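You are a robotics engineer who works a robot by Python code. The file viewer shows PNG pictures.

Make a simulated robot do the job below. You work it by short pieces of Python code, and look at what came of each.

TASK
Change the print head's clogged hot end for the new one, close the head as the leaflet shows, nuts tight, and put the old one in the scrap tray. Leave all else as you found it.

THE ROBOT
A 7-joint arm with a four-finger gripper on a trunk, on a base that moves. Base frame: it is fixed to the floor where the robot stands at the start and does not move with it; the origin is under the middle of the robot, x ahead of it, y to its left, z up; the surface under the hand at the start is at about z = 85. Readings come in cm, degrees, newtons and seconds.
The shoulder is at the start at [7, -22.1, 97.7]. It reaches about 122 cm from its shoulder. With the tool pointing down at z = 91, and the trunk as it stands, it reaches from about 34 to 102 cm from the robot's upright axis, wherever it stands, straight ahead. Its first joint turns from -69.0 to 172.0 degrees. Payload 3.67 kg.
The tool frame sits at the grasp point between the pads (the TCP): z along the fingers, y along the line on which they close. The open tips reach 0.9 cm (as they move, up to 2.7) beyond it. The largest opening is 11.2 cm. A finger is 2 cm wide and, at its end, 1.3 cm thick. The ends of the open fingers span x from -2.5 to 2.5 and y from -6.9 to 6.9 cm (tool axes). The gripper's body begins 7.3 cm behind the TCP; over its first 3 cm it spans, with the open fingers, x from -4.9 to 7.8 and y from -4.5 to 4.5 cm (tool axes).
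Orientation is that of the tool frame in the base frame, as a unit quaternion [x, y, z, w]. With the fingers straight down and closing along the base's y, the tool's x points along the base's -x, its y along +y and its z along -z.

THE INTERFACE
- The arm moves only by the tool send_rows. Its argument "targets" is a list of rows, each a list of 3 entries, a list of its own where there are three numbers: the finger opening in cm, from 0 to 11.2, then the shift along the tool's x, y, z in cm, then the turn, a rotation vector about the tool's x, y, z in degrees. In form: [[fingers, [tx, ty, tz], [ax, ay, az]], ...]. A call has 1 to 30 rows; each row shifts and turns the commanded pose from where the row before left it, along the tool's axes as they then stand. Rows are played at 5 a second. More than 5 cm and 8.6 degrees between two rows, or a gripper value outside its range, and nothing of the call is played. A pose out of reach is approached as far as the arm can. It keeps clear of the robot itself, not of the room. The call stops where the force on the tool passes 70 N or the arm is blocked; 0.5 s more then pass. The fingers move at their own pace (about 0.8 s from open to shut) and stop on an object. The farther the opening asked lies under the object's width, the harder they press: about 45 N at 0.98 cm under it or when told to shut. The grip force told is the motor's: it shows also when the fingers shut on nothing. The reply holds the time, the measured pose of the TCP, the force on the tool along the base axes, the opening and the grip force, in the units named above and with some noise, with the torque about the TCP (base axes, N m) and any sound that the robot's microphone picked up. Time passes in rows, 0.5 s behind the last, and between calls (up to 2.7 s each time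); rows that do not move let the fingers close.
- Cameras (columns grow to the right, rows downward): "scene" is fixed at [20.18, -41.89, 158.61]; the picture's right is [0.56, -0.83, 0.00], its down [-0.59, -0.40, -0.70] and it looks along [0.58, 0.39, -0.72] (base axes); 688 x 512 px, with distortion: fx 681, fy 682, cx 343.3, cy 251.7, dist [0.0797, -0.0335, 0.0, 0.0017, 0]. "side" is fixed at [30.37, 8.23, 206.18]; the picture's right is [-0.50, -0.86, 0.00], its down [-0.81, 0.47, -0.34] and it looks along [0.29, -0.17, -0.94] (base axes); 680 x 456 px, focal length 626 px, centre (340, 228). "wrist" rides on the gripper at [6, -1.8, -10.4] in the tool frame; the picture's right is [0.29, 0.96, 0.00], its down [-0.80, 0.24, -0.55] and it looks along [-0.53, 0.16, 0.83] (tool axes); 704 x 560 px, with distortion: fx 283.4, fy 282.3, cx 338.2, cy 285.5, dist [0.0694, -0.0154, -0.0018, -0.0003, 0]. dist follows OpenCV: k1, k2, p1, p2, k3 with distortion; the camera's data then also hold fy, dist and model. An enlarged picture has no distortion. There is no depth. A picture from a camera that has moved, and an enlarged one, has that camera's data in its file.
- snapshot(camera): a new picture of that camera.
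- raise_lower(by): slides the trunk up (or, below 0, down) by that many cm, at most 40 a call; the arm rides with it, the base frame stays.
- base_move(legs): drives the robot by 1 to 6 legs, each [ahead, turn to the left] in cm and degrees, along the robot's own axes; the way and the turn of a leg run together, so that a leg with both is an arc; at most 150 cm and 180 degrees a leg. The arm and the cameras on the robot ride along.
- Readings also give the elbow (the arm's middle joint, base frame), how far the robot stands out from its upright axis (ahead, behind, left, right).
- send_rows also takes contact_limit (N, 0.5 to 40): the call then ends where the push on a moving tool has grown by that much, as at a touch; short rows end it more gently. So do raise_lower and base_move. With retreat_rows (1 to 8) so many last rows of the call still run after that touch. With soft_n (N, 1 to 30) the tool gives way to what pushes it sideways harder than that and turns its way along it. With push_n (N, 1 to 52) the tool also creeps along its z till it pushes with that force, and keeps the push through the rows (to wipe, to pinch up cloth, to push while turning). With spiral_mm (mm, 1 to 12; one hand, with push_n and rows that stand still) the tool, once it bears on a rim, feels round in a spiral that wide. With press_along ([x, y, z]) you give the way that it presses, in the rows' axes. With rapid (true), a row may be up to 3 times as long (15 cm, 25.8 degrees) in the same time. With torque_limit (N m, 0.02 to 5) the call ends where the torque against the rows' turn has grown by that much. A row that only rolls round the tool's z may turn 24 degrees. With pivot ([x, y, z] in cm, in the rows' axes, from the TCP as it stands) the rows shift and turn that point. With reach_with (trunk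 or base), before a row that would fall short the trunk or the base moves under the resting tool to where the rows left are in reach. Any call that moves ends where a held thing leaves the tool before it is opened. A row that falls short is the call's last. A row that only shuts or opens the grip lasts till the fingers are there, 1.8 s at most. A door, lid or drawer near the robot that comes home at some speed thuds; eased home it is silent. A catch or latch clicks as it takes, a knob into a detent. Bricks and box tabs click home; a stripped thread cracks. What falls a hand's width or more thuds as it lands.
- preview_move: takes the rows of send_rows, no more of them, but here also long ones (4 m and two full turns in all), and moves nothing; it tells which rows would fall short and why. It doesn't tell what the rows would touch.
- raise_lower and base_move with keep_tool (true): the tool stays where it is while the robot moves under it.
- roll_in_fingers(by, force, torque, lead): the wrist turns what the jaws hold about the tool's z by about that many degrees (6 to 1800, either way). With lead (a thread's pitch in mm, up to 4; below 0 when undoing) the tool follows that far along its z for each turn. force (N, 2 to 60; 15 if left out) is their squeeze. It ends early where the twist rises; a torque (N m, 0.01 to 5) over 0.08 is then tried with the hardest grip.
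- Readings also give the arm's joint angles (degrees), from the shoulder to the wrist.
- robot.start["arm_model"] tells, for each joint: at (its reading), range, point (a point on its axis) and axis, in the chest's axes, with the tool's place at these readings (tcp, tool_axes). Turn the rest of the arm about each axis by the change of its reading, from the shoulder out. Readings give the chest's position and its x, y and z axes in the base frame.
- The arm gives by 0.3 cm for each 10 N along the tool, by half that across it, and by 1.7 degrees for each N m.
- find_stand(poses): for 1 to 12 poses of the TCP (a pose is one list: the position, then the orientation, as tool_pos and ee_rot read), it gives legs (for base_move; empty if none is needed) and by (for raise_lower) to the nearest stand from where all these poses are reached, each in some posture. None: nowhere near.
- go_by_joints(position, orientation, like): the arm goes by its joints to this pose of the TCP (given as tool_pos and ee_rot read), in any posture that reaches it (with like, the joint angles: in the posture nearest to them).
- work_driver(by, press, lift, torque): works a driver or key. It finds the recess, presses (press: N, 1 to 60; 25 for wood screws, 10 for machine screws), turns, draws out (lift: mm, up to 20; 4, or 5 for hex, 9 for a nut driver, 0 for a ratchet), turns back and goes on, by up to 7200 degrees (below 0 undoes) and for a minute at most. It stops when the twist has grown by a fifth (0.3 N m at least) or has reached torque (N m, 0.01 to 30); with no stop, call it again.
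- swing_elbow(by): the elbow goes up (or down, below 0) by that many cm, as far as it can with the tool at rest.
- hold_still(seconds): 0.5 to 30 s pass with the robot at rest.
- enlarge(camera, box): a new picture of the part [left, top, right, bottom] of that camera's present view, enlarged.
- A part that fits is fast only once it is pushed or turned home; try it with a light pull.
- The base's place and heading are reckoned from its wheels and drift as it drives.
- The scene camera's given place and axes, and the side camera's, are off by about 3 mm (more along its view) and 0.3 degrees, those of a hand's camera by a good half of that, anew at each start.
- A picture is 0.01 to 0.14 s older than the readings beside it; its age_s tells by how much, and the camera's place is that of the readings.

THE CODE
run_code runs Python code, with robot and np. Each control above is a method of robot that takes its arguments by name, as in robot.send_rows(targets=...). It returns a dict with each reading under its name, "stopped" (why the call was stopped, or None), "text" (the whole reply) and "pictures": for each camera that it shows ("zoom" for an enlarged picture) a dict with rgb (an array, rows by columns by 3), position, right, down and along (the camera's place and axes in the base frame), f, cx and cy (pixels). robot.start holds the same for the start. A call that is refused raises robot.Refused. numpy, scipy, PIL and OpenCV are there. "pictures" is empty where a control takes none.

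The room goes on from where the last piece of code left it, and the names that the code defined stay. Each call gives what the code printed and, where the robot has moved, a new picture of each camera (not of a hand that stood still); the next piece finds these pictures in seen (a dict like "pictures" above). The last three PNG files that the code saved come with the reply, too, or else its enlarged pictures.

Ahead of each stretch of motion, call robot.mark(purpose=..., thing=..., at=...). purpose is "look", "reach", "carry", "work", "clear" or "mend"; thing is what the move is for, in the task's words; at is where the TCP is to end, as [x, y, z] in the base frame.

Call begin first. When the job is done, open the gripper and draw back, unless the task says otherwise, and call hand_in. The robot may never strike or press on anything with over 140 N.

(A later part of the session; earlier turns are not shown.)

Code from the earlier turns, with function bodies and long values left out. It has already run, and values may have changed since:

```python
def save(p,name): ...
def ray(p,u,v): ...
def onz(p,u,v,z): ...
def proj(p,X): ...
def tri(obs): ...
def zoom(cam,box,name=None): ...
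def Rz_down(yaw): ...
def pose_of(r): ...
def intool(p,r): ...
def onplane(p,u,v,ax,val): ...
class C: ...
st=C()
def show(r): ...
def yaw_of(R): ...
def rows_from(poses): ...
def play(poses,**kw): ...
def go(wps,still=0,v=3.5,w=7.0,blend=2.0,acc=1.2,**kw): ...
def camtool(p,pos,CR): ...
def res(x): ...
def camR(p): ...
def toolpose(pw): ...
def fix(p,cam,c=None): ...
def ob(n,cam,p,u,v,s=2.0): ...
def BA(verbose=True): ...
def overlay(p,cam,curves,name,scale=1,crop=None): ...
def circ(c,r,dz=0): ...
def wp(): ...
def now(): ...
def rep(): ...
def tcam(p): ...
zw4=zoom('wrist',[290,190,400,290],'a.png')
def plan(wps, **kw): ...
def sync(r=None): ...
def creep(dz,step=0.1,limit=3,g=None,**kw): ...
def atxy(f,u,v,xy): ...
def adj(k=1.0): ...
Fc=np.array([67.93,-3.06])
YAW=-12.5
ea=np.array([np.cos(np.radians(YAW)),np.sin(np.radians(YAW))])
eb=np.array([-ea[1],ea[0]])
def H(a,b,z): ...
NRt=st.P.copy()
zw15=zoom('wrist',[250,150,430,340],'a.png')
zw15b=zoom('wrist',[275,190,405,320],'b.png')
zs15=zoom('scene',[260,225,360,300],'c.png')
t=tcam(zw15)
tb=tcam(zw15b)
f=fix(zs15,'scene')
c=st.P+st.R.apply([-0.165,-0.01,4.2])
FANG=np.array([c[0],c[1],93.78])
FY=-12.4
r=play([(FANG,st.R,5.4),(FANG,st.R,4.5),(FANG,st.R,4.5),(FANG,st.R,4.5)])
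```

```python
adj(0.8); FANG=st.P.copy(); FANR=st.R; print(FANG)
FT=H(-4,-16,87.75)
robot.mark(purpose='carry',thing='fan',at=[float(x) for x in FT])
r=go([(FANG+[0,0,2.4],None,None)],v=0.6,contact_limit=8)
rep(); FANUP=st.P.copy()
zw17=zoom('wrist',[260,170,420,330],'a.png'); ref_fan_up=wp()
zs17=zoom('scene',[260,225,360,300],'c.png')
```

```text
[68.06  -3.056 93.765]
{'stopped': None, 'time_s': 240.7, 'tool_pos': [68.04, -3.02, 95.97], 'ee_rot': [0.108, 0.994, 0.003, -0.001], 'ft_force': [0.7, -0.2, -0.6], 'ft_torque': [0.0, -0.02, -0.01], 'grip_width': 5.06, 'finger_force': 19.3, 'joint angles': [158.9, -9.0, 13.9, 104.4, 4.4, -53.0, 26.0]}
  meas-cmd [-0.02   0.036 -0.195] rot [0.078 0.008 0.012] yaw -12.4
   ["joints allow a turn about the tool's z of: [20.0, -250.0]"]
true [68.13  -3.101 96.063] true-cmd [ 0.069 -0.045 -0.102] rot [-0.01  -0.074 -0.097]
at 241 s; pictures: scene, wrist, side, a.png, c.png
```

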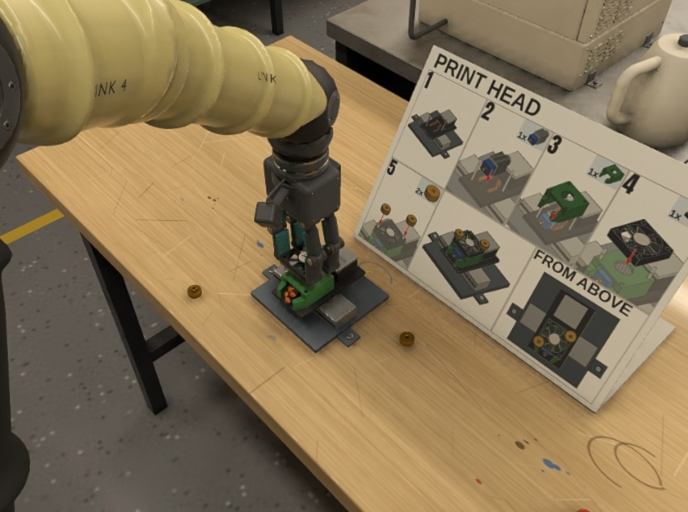

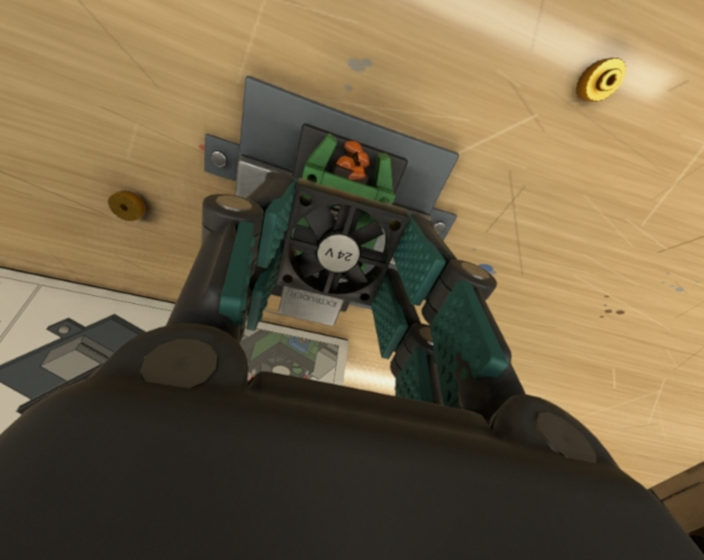

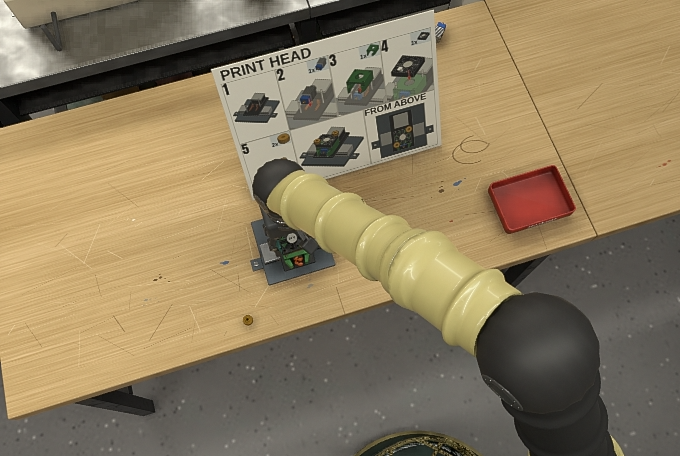

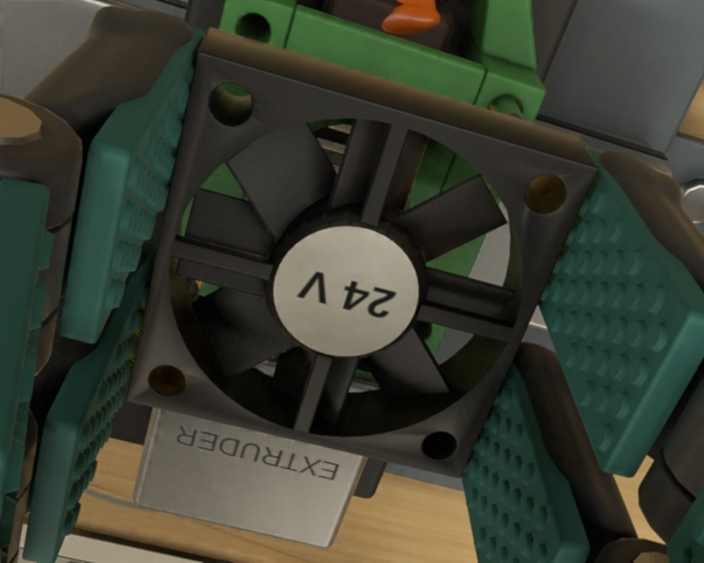

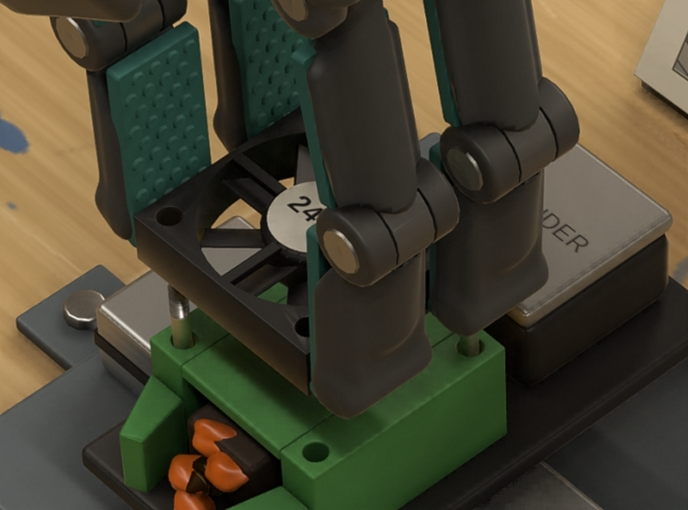

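```python
p0=st.P.copy()
r=go([(p0+[0,0,1.5],None,None),([*FT[:2],96.0],None),([*FT[:2],88.4],None,None,2.0)],blend=3.5)
assert not r['stopped']
adj(0.5)
r=creep(-1.1,step=0.1,limit=2.5)
sync(); FT=st.P.copy(); FTR=st.R
zw18=zoom('wrist',[260,170,420,330],'a.png')
```

```text
{'stopped': None, 'time_s': 243.3, 'tool_pos': [60.37, -17.89, 88.25], 'ee_rot': [0.108, 0.994, 0.003, -0.001], 'ft_force': [0.0, -0.3, -0.4], 'ft_torque': [0.0, 0.01, 0.0], 'grip_width': 5.06, 'finger_force': 19.5, 'joint angles': [160.7, -0.4, 4.8, 121.9, -1.5, -38.9, 18.3]}
  meas-cmd [-0.192 -0.075 -0.15 ] rot [0.078 0.008 0.012] yaw -12.4
   ["joints allow a turn about the tool's z of: [60.0, -250.0]"]
{'stopped': "stopped in row 9: the force on the tool changed by as much as was asked; the commanded pose now lies on the row's line, as far along as the tool got", 'time_s': 245.6, 'tool_pos': [60.44, -17.93, 87.78], 'ee_rot': [0.108, 0.994, 0.003, -0.001], 'ft_force': [0.3, -0.2, 0.6], 'ft_torque': [0.0, 0.0, -0.01], 'grip_width': 5.06, 'finger_force': 19.5, 'joint angles': [160.2, -0.5, 4.9, 122.0, -1.5, -38.3, 18.3]}
  meas-cmd [-0.042 -0.079  0.535] rot [0.052 0.017 0.03 ] yaw -12.4
   ["joints allow a turn about the tool's z of: [60.0, -250.0]", "stopped in row 9: the force on the tool changed by as much as was asked; the commanded pose now lies on the row's line, as far along as the tool got"]
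sync [ 60.44 -17.93  87.78] [ 60.374 -17.962  87.835] -12.42830326149567 [-0.001  0.006 -1.   ]
at 246 s; pictures: scene, wrist, side, a.png
```

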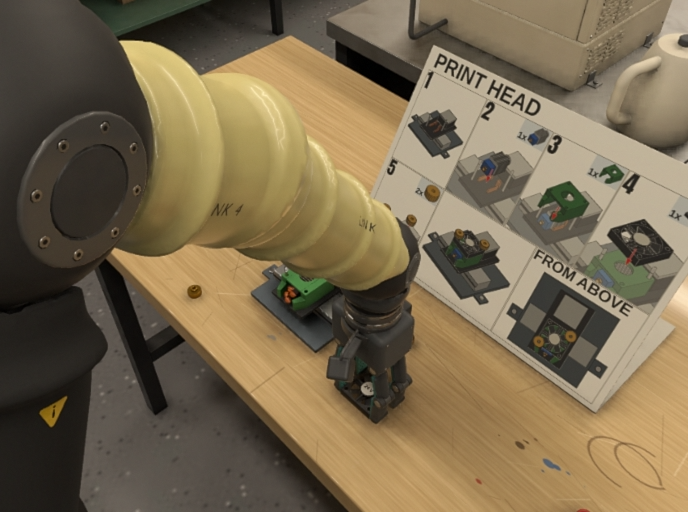

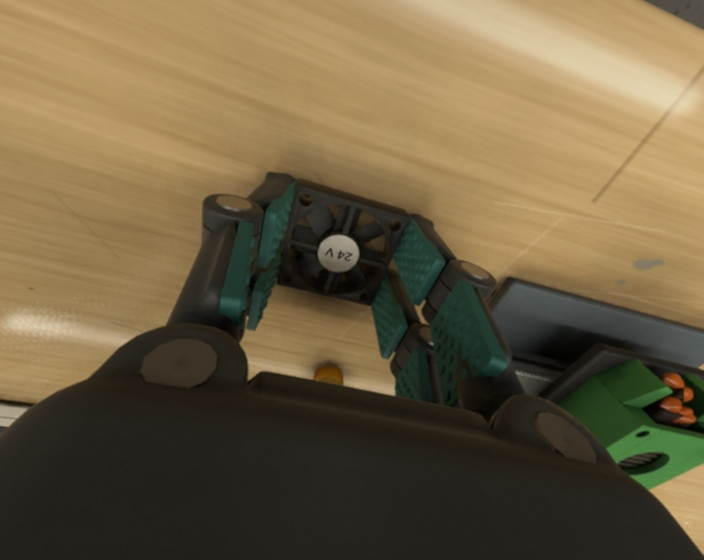

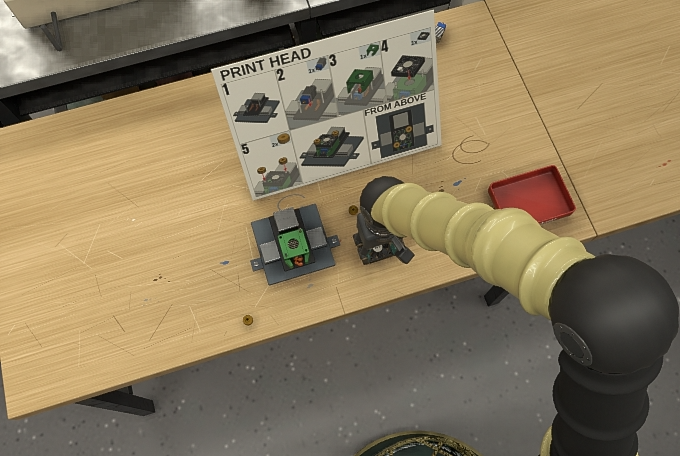

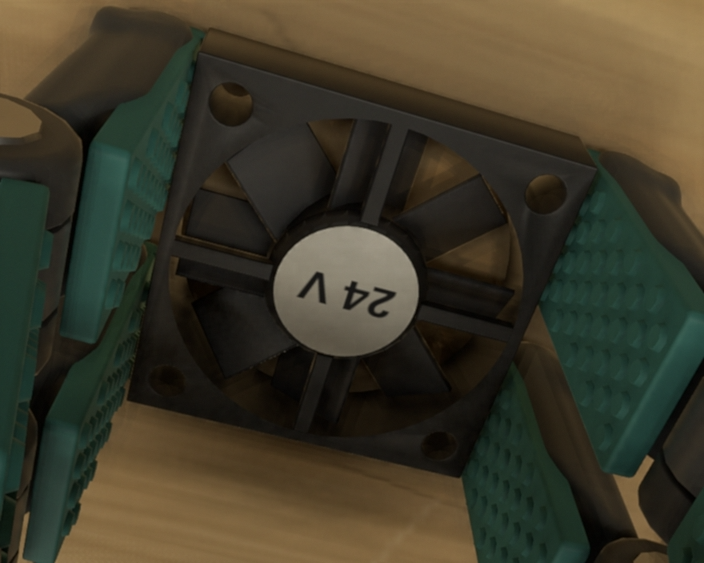

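```python
robot.mark(purpose='clear',thing='fan',at=[float(FT[0]),float(FT[1]),92.0])
r=play([(st.P,st.R,5.6),(st.P+[0,0,0.03],st.R,6.2)]+[(st.P+[0,0,z],st.R,6.2) for z in (0.4,1.4)])
robot.mark(purpose='reach',thing='shroud',at=[68.05,-3.06,91.9])
r=go([([*FT[:2],97.0],None,6.2),([*FANG[:2],97.5],FY),([*FANG[:2],95.4],FY)],blend=3.0,still=1)
rep()
zw19=zoom('wrist',[250,130,430,320],'a.png')
zs19=zoom('scene',[260,235,360,310],'c.png')
```

```text
{'stopped': None, 'time_s': 247.1, 'tool_pos': [60.43, -17.91, 89.08], 'ee_rot': [0.108, 0.994, 0.003, -0.001], 'ft_force': [-0.5, 0.3, -1.4], 'ft_torque': [0.02, -0.02, -0.02], 'grip_width': 6.2, 'finger_force': 0.1, 'joint angles': [161.4, -0.4, 4.9, 121.6, -1.4, -39.9, 18.3]}
  meas-cmd [ 0.023  0.036 -0.127] rot [0.009 0.    0.026] yaw -12.4
   ["joints allow a turn about the tool's z of: [60.0, -250.0]"]
{'stopped': None, 'time_s': 249.6, 'tool_pos': [68.04, -2.86, 95.25], 'ee_rot': [0.109, 0.994, -0.002, 0.001], 'ft_force': [-0.1, -0.5, 0.8], 'ft_torque': [0.01, -0.02, -0.06], 'grip_width': 6.2, 'finger_force': 0.1, 'joint angles': [158.6, -9.9, 13.6, 104.6, 4.8, -52.2, 25.8]}
  meas-cmd [-0.02   0.196 -0.15 ] rot [-0.24  -0.089 -0.116] yaw -12.52
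   ["joints allow a turn about the tool's z of: [20.0, -250.0]"]
true [68.118 -2.874 95.276] true-cmd [ 0.058  0.182 -0.124] rot [-0.23  -0.164 -0.05 ]
at 250 s; pictures: scene, wrist, side, a.png, c.png
```

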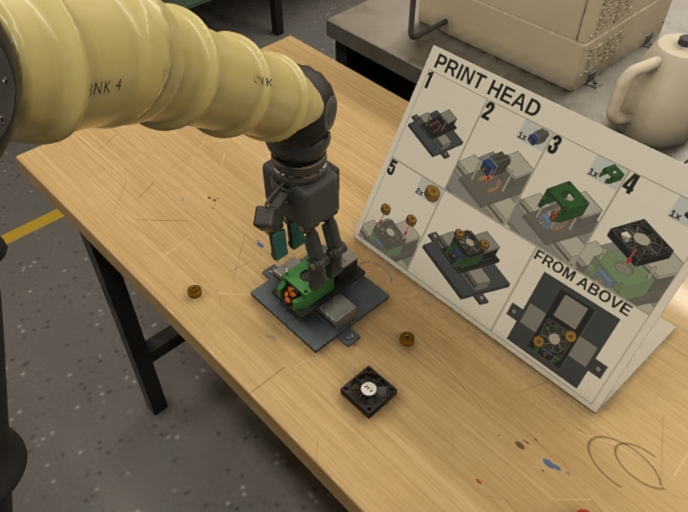

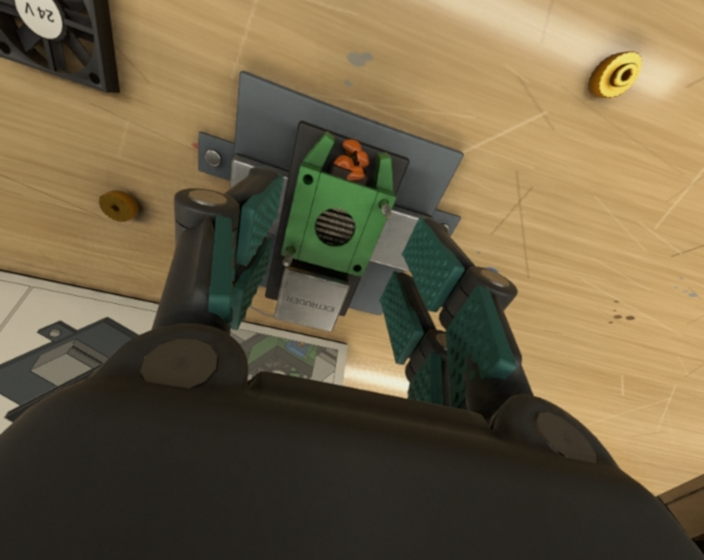

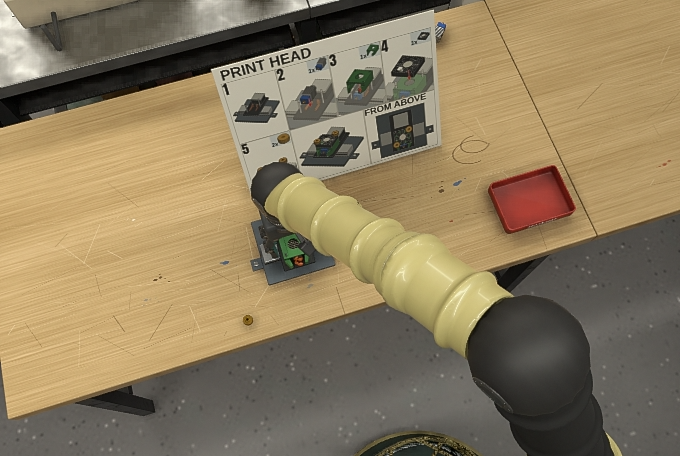

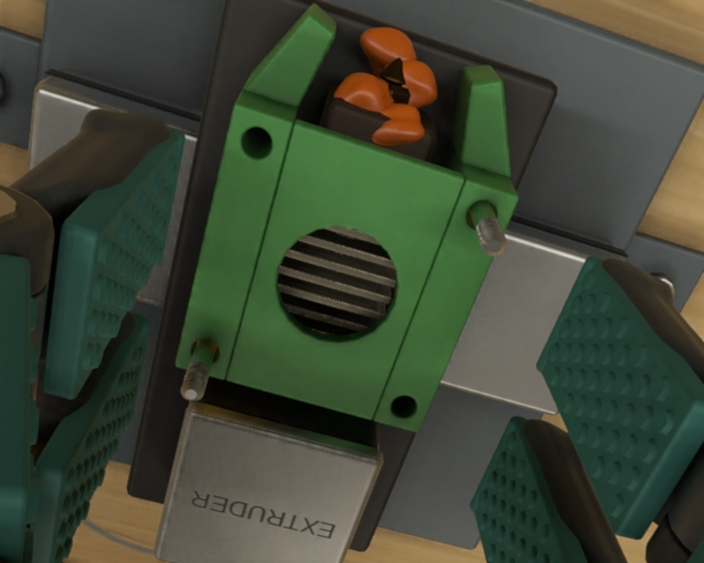

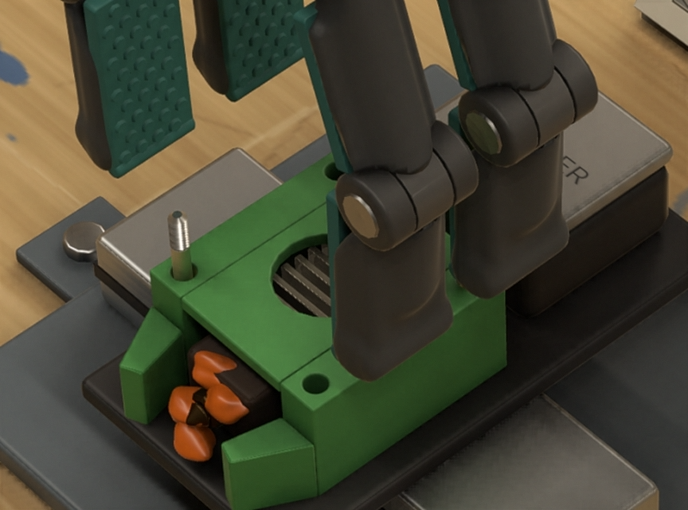

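```python
adj(0.8); print(st.P,yaw_of(st.R),st.R.apply([0,0,1]))
t=tcam(zw19); zt=st.P[2]-91.15
pts={n:onz(t,*uv,zt) for n,uv in dict(hF=(256,143),hB=(404,406),hL=(483,215),hR=(205,352),c=(337,282)).items()}
print(pts,np.linalg.norm(pts['hF']-pts['hB']),np.linalg.norm(pts['hL']-pts['hR']))
d=pts['hF']-pts['hB']; print(np.degrees(np.arctan2(d[1],d[0]))+45); d=pts['hL']-pts['hR']; print(np.degrees(np.arctan2(d[1],d[0]))-45)
cc=(pts['hF']+pts['hB']+pts['hL']+pts['hR'])/4; c=st.P+st.R.apply(cc); print(cc,c)
print('stud tips',onz(t,191,394,st.P[2]-92.9),onz(t,493,244,st.P[2]-92.9))
f=fix(zs19,'scene'); print(atxy(f,177,214,[66.45,-0.72]),atxy(f,181,272,[66.45,-0.72]))
SHG=np.array([c[0],c[1],91.9])
r=go([([c[0],c[1],94.3],FY),(SHG,FY)],v=1.0,blend=0.3,contact_limit=5)
assert not r['stopped']
r=play([(SHG,st.R,5.4),(SHG,st.R,4.5),(SHG,st.R,4.5),(SHG,st.R,4.5)])
rep()
zw20=zoom('wrist',[250,150,430,340],'a.png')
zs20=zoom('scene',[260,235,360,310],'c.png')
```

```text
[68.075 -2.905 95.29 ] -12.46648548720079 [ 0.002 -0.003 -1.   ]
{'hF': array([ 2.191, -2.203,  4.14 ]), 'hB': array([-1.795,  1.719,  4.14 ]), 'hL': array([2.16 , 1.788, 4.14 ]), 'hR': array([-1.774, -2.24 ,  4.14 ]), 'c': array([ 0.277, -0.259,  4.14 ])} 5.5918909419045235 5.630123855911587
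0.46385371137247944
0.6788258557396034
[ 0.195 -0.234  4.14 ] [67.841 -3.105 91.15 ]
stud tips [-1.695 -2.248  2.39 ] [2.238 1.675 2.39 ]
[66.425 -0.692 92.724] [66.406 -0.67  91.059]
{'stopped': None, 'time_s': 251.4, 'tool_pos': [67.99, -3.09, 91.83], 'ee_rot': [0.109, 0.994, -0.001, 0.001], 'ft_force': [0.4, 0.1, 0.2], 'ft_torque': [-0.02, 0.0, 0.0], 'grip_width': 6.2, 'finger_force': 0.1, 'joint angles': [156.7, -10.3, 13.5, 106.5, 4.8, -48.4, 25.6]}
  meas-cmd [ 0.149  0.015 -0.07 ] rot [-0.126 -0.102 -0.116] yaw -12.52
   ["joints allow a turn about the tool's z of: [20.0, -250.0]"]
{'stopped': None, 'time_s': 252.5, 'tool_pos': [68.01, -3.09, 91.82], 'ee_rot': [0.109, 0.994, -0.001, 0.001], 'ft_force': [-0.9, 0.6, -0.1], 'ft_torque': [0.01, -0.01, -0.01], 'grip_width': 5.0, 'finger_force': 19.4, 'joint angles': [156.6, -10.3, 13.4, 106.4, 4.8, -48.4, 25.6]}
  meas-cmd [ 0.169  0.015 -0.08 ] rot [-0.126 -0.102 -0.116] yaw -12.52
   ['mean force: [-0.4, 0.42, 0.66]', "joints allow a turn about the tool's z of: [20.0, -250.0]"]
true [67.941 -3.104 91.865] true-cmd [ 0.1    0.001 -0.035] rot [-0.179 -0.239 -0.035]
at 253 s; pictures: scene, wrist, side, a.png, c.png
```

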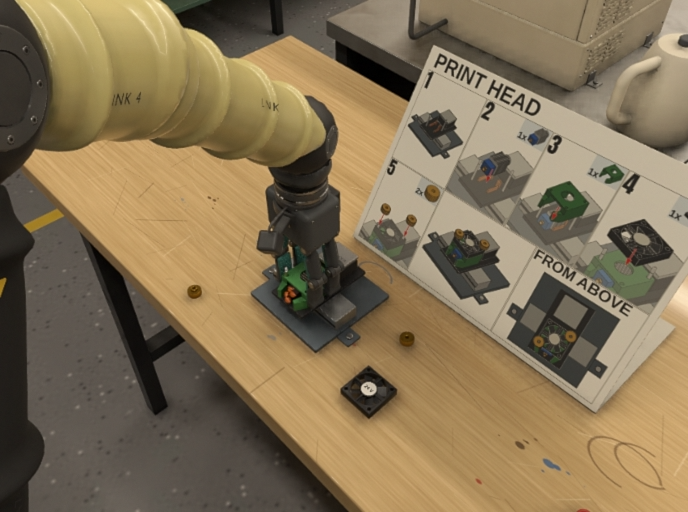

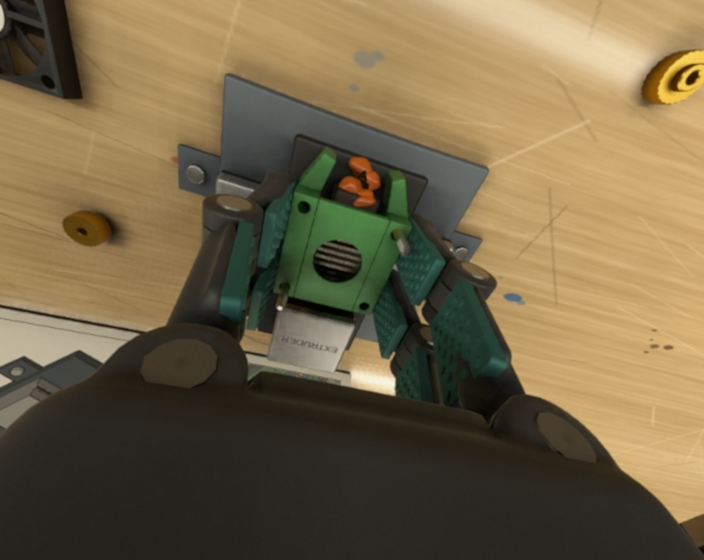

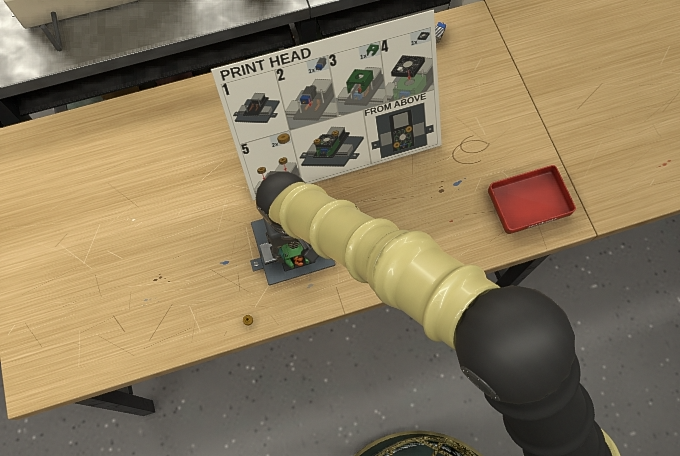

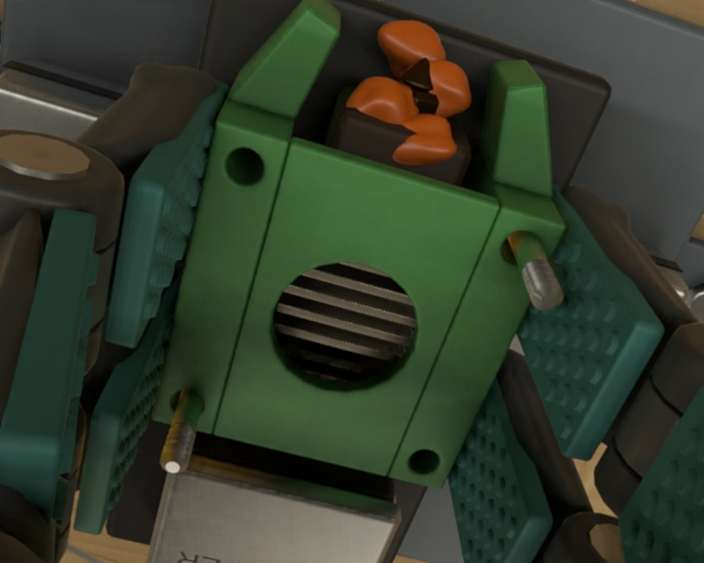

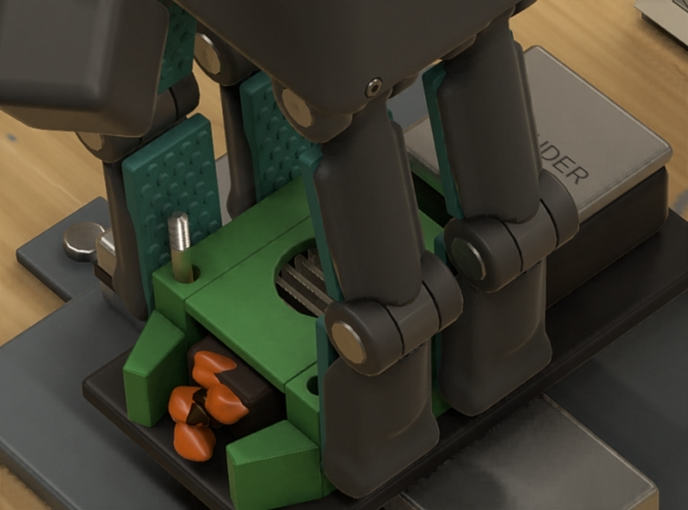

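```python
adj(0.8); SHG=st.P.copy(); SHR=st.R; print(SHG)
ST=H(-4,-26,88.4)
robot.mark(purpose='carry',thing='shroud',at=[float(x) for x in ST])
r=go([(SHG+[0,0,5.0],None,None)],v=0.6,contact_limit=8)
rep(); SHUP=st.P.copy()
zw21=zoom('wrist',[250,130,430,320],'a.png'); ref_sh_up=wp()
zs21=zoom('scene',[260,225,360,310],'c.png')
```

```text
[67.949 -3.098 91.854]
{'stopped': None, 'time_s': 255.0, 'tool_pos': [67.82, -3.17, 96.93], 'ee_rot': [0.109, 0.994, -0.001, 0.001], 'ft_force': [0.2, -0.1, -1.4], 'ft_torque': [0.03, -0.03, 0.02], 'grip_width': 5.0, 'finger_force': 19.6, 'joint angles': [159.8, -9.5, 13.6, 104.4, 4.7, -53.7, 25.7]}
  meas-cmd [-0.129 -0.072  0.076] rot [-0.004  0.035 -0.056] yaw -12.52
   ["joints allow a turn about the tool's z of: [20.0, -250.0]"]
true [67.827 -3.036 96.876] true-cmd [-0.122  0.063  0.023] rot [ 0.057 -0.02   0.002]
at 255 s; pictures: scene, wrist, side, a.png, c.png
```

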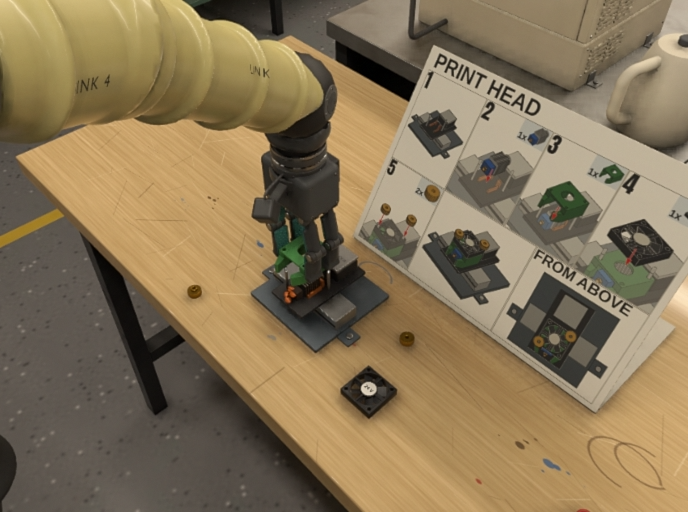

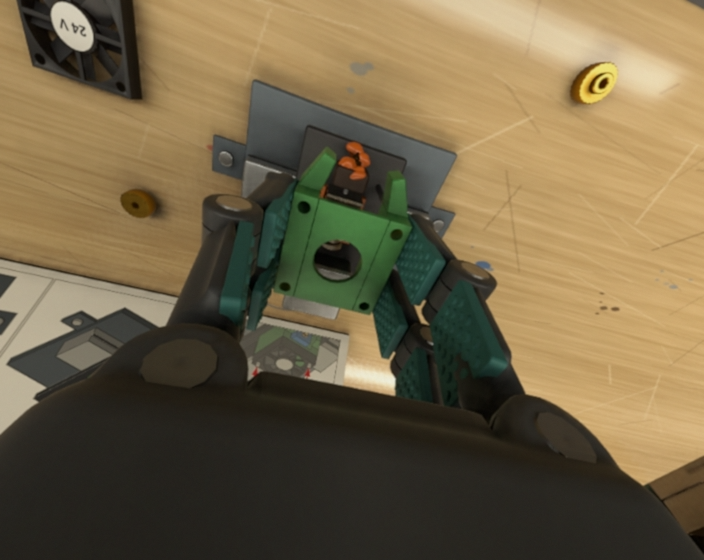

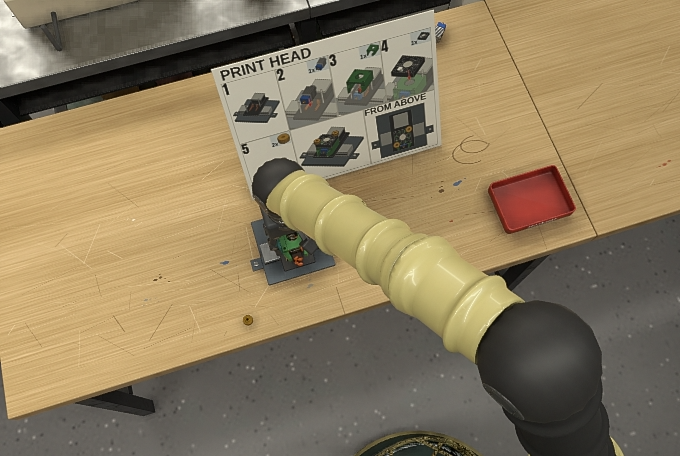

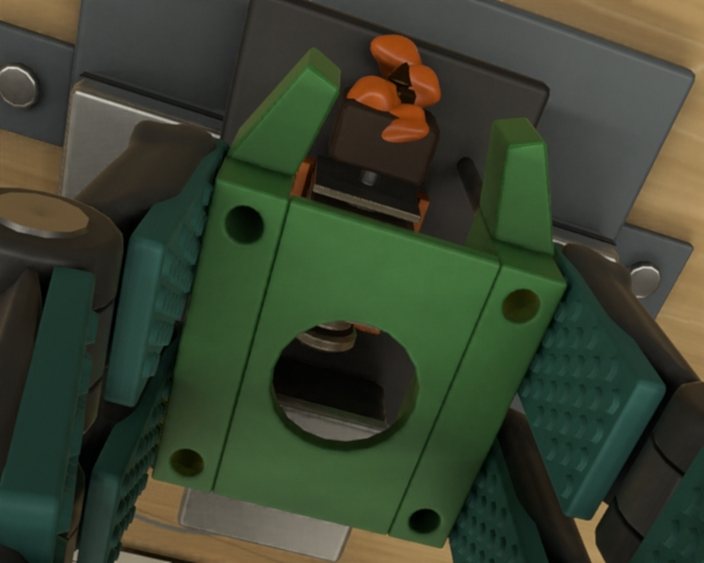

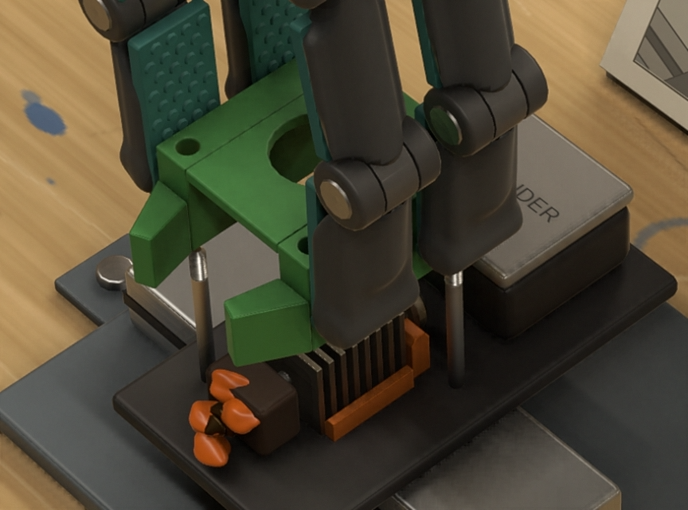

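```python
p0=st.P.copy()
r=go([(p0+[0,0,1.5],None,None),([*ST[:2],97.0],None),([*ST[:2],89.1],None,None,2.0)],blend=3.5)
assert not r['stopped']
adj(0.5)
r=creep(-1.2,step=0.1,limit=2.5)
sync(); ST=st.P.copy(); STR=st.R
zw22=zoom('wrist',[250,130,430,320],'a.png')
zs22=zoom('scene',[260,235,360,310],'b.png')
zd22=zoom('side',[255,205,335,275],'c.png')
```

```text
{'stopped': None, 'time_s': 258.2, 'tool_pos': [58.27, -27.6, 89.15], 'ee_rot': [0.108, 0.994, -0.003, 0.001], 'ft_force': [0.2, -1.0, -0.7], 'ft_torque': [0.0, 0.02, -0.02], 'grip_width': 5.0, 'finger_force': 19.1, 'joint angles': [163.4, 5.2, -3.6, 124.2, -6.7, -39.0, 12.7]}
  meas-cmd [-0.127 -0.022  0.05 ] rot [-0.232  0.06   0.058] yaw -12.4
   ["joints allow a turn about the tool's z of: [90.0, -240.0]"]
{'stopped': "stopped in row 8: the force on the tool changed by as much as was asked; the commanded pose now lies on the row's line, as far along as the tool got", 'time_s': 260.3, 'tool_pos': [58.37, -27.63, 88.58], 'ee_rot': [0.108, 0.994, -0.002, 0.001], 'ft_force': [0.0, -0.6, 1.4], 'ft_torque': [-0.01, -0.06, 0.01], 'grip_width': 5.0, 'finger_force': 18.9, 'joint angles': [162.9, 5.3, -3.6, 124.4, -6.7, -38.3, 12.6]}
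  meas-cmd [ 0.014 -0.065  0.689] rot [-0.037 -0.016  0.044] yaw -12.4
   ["joints allow a turn about the tool's z of: [90.0, -240.0]", "stopped in row 8: the force on the tool changed by as much as was asked; the commanded pose now lies on the row's line, as far along as the tool got"]
sync [ 58.37 -27.63  88.58] [ 58.426 -27.682  88.443] -12.436090734035819 [ 0.001 -0.004 -1.   ]
at 260 s; pictures: scene, wrist, side, a.png, b.png, c.png
```

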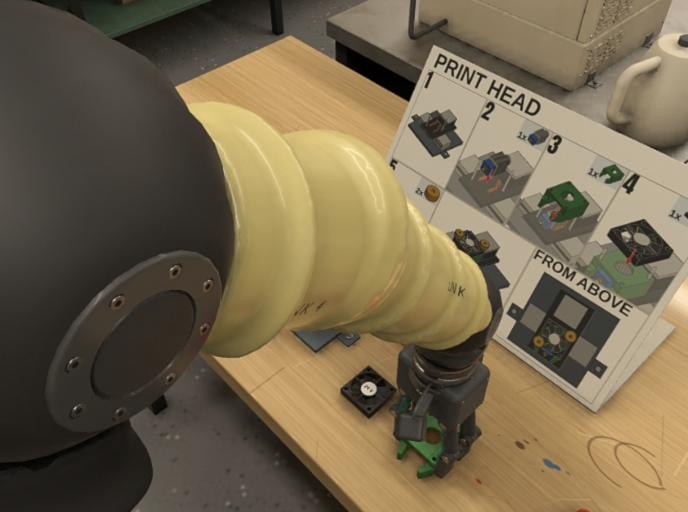

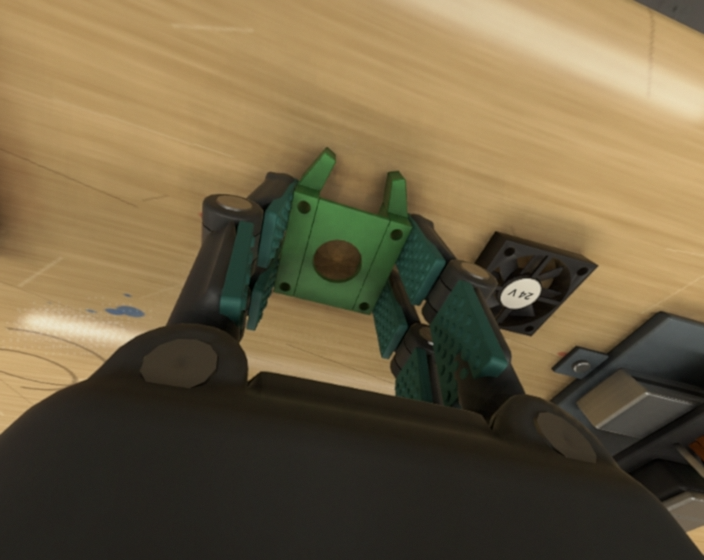

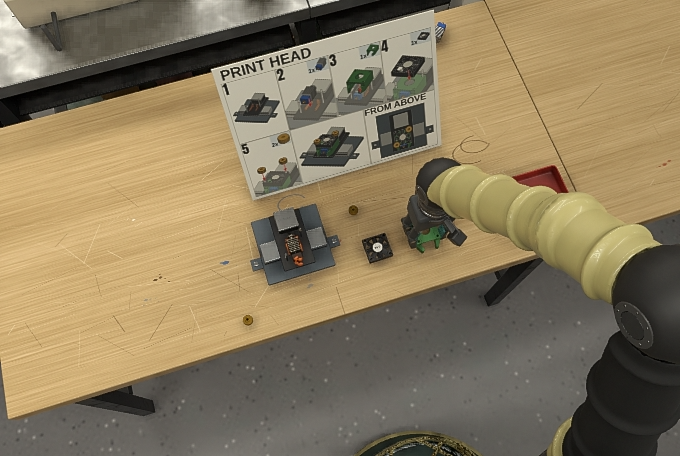

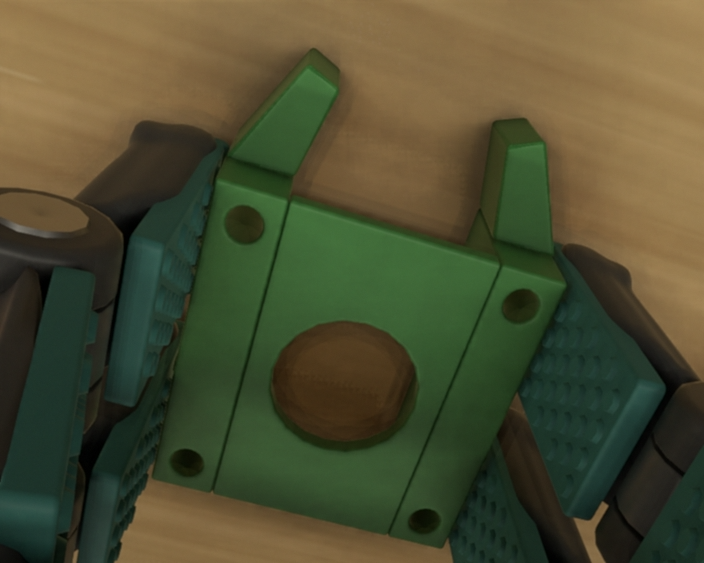

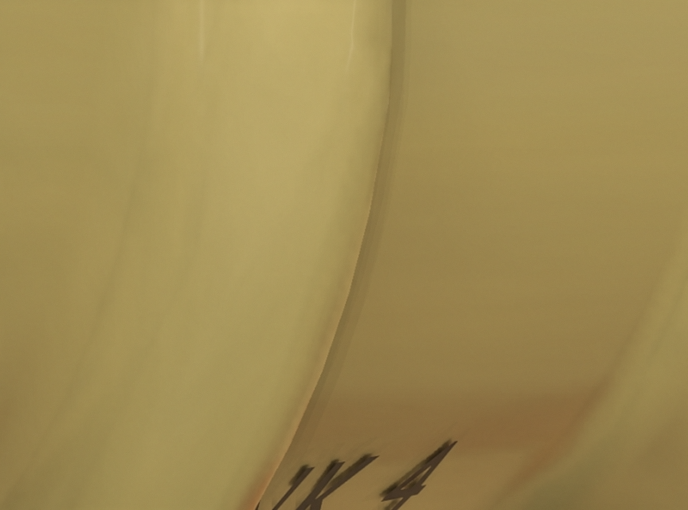

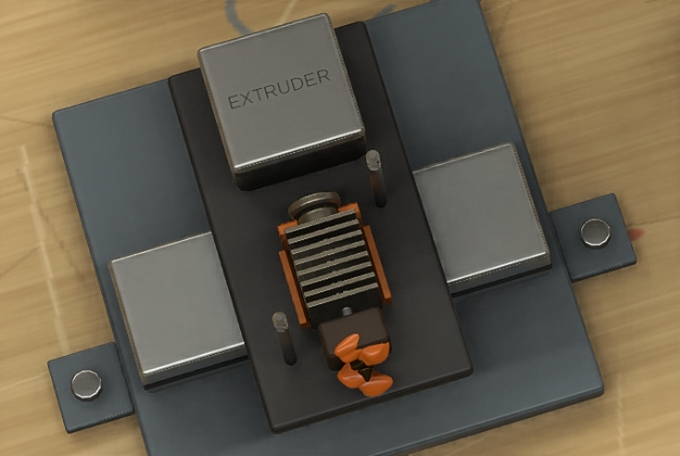

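```python
Fc=np.array([67.94,-3.07])
def toH(X): X=np.array(X); d=X[:2]-Fc; return np.array([d@ea,d@eb,X[2]])
zd23=zoom('side',[272,222,316,272],'a.png')
f=fix(zd22,'side')
for n,uv,z in [('studL',(279,316),92.75),('studR',(374,155),92.75),('sinkFL',(306,308),90.65),('sinkFR',(378,284),90.65),('sinkBL',(286,231),90.65),('sinkBR',(356,211),90.65),('blkBL',(320,322),90.4),('blkBR',(382,307),90.4),('blkFL',(327,348),90.4),('blkFR',(389,333),90.4),('railL1',(279,252),89.1),('railL2',(300,322),89.1),('railR1',(370,226),89.1),('railR2',(391,297),89.1),('collar',(313,196),90.3),('ext',(234,172),91.0),('ext2',(364,137),91.0)]:
    print(n,toH(onz(f,*uv,z)))
f=fix(zs21,'scene')
c=onz(f,334,441,88.5); print('rail',toH(c),toH(atxy(f,333,424,c)),toH(onz(f,413,388,88.5)))
c=onz(f,430,365,88.5); print('post',toH(c),toH(atxy(f,430,335,c)))
print(toH(onz(f,457,383,88.5)),toH(onz(f,207,380,88.5)))
```

```text
studL [-2.016  1.921 92.75 ]
studR [ 1.912 -2.128 92.75 ]
sinkFL [-1.334  1.071 90.65 ]
sinkFR [-1.269 -1.175 90.65 ]
sinkBL [ 1.163  0.968 90.65 ]
sinkBR [ 1.13  -1.202 90.65 ]
blkBL [-1.798  0.793 90.4  ]
blkBR [-1.912 -1.093 90.4  ]
blkFL [-2.635  0.822 90.4  ]
blkFR [-2.751 -1.06  90.4  ]
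railL1 [ 1.125  1.329 89.1  ]
railL2 [-1.196  1.342 89.1  ]
railR1 [ 1.081 -1.524 89.1  ]
railR2 [-1.275 -1.485 89.1  ]
collar [ 2.104 -0.119 90.3  ]
ext [ 3.306  1.938 91.   ]
ext2 [ 3.188 -2.083 91.   ]
rail [-1.208 -1.42  88.5  ] [-1.206 -1.421 89.083] [ 1.125 -1.469 88.5  ]
post [ 1.869 -1.22  88.5  ] [ 1.888 -1.236 89.522]
[ 1.949 -2.044 88.5  ] [-2.105  1.925 88.5  ]
at 260 s; pictures: a.png
```

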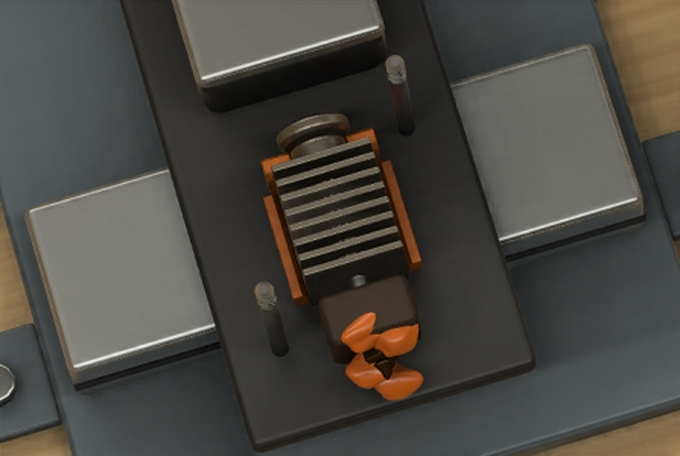

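```python
robot.mark(purpose='clear',thing='shroud',at=[float(ST[0]),float(ST[1]),93.0])
r=play([(st.P,st.R,5.6),(st.P+[0,0,0.03],st.R,6.2)]+[(st.P+[0,0,z],st.R,6.2) for z in (0.4,1.4)])
T=H(-2,0,96.4)
robot.mark(purpose='reach',thing='old hot end',at=[float(T[0]),float(T[1]),92.0])
r=go([([*ST[:2],96.0],None,6.2),([*T[:2],98.5],FY,3.0),(T,FY)],blend=3.0,still=1)
rep()
zw23=zoom('wrist',[270,170,420,330],'a.png')
zs23=zoom('scene',[260,235,360,310],'c.png')
```

```text
{'stopped': None, 'time_s': 262.0, 'tool_pos': [58.23, -27.58, 89.92], 'ee_rot': [0.108, 0.994, -0.002, 0.001], 'ft_force': [0.2, 0.6, -0.7], 'ft_torque': [0.0, 0.01, 0.0], 'grip_width': 6.21, 'finger_force': 0.0, 'joint angles': [164.3, 5.2, -3.6, 124.1, -6.5, -40.0, 12.5]}
  meas-cmd [-0.168  0.076  0.009] rot [-0.018 -0.023  0.034] yaw -12.4
   ["joints allow a turn about the tool's z of: [80.0, -240.0]"]
{'stopped': None, 'time_s': 265.2, 'tool_pos': [65.84, -2.68, 96.5], 'ee_rot': [0.108, 0.994, 0.002, -0.001], 'ft_force': [0.1, 0.0, 1.1], 'ft_torque': [0.03, 0.0, 0.04], 'grip_width': 3.03, 'finger_force': 0.0, 'joint angles': [161.4, -10.0, 14.2, 107.1, 6.2, -52.5, 25.4]}
  meas-cmd [-0.147 -0.043  0.1  ] rot [ 0.24   0.089 -0.002] yaw -12.4
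   ["joints allow a turn about the tool's z of: [20.0, -250.0]"]
true [66.002 -2.579 96.457] true-cmd [0.015 0.058 0.057] rot [ 0.335 -0.125 -0.205]
at 265 s; pictures: scene, wrist, side, a.png, c.png
```

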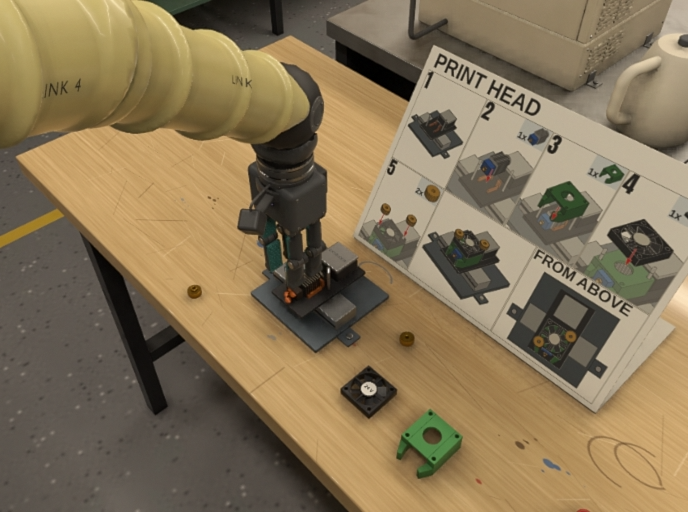

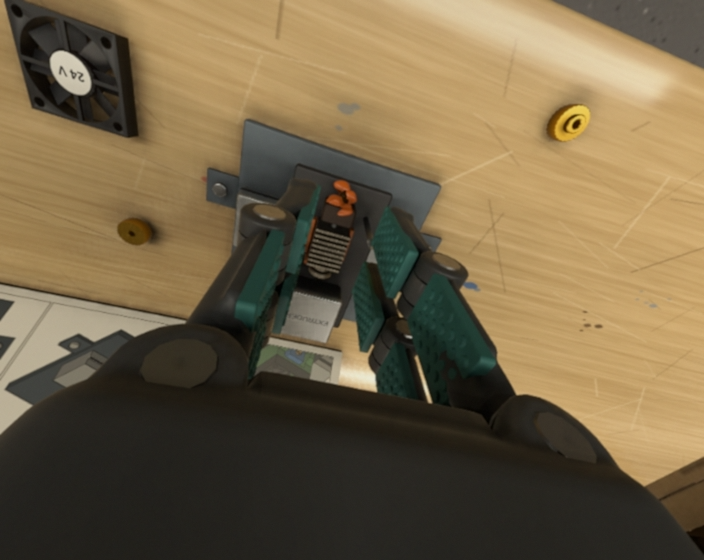

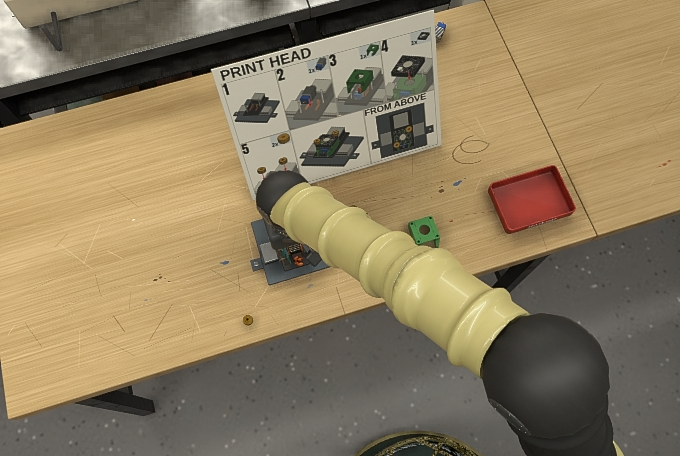

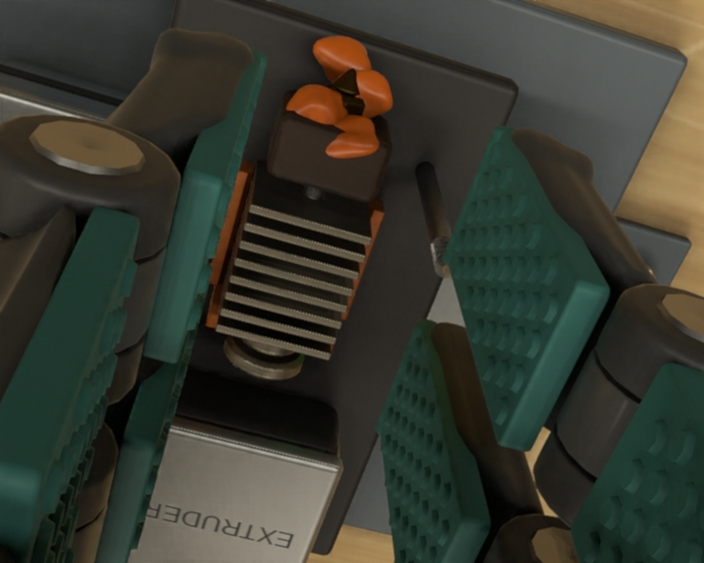

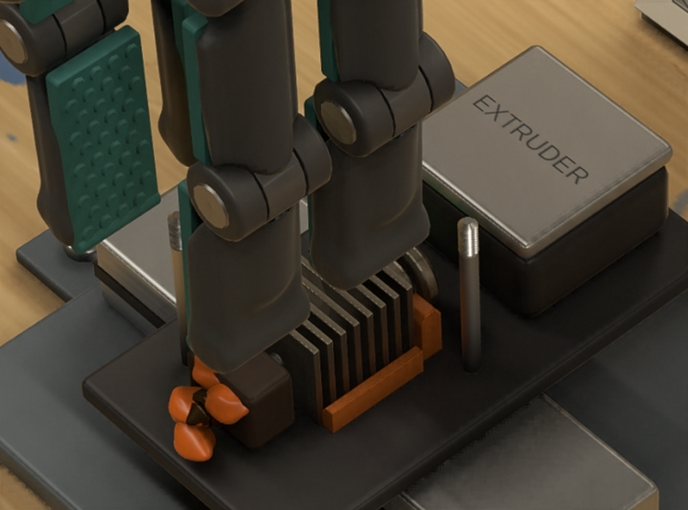

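```python
adj(0.8); print(st.P,yaw_of(st.R),st.R.apply([0,0,1]))
t=tcam(zw23); Z=st.P[2]
print('stud base',onz(t,425,170,Z-88.5),'tip',onz(t,444,271,Z-92.75))
sk={n:onz(t,*uv,Z-90.7) for n,uv in dict(FR=(250,205),FL=(371,237),BR=(216,331),BL=(329,360)).items()}; print(sk,sum(sk.values())/4)
print('block',onz(t,284,112,Z-90.4),onz(t,391,140,Z-90.4))
f=fix(zs23,'scene'); c=onz(f,319,351,90.7); print(toH(c),toH(atxy(f,324,420,c)))
zw23b=zoom('wrist',[300,175,385,290],'a.png')
zs23b=zoom('scene',[280,265,335,310],'b.png')
```

```text
[65.934 -2.631 96.463] -12.482873405800744 [ 0.     0.004 -1.   ]
stud base [-0.106  1.941  7.963] tip [-0.148  1.914  3.713]
{'FR': array([-0.827, -1.134,  5.763]), 'FL': array([-0.788,  1.014,  5.763]), 'BR': array([-3.381, -1.124,  5.763]), 'BL': array([-3.373,  1.037,  5.763])} [-2.092 -0.052  5.763]
block [ 0.778 -0.99   6.063] [0.842 0.84  6.063]
[-1.211 -1.16  90.7  ] [-1.204 -1.166 88.638]
at 265 s; pictures: a.png, b.png
```

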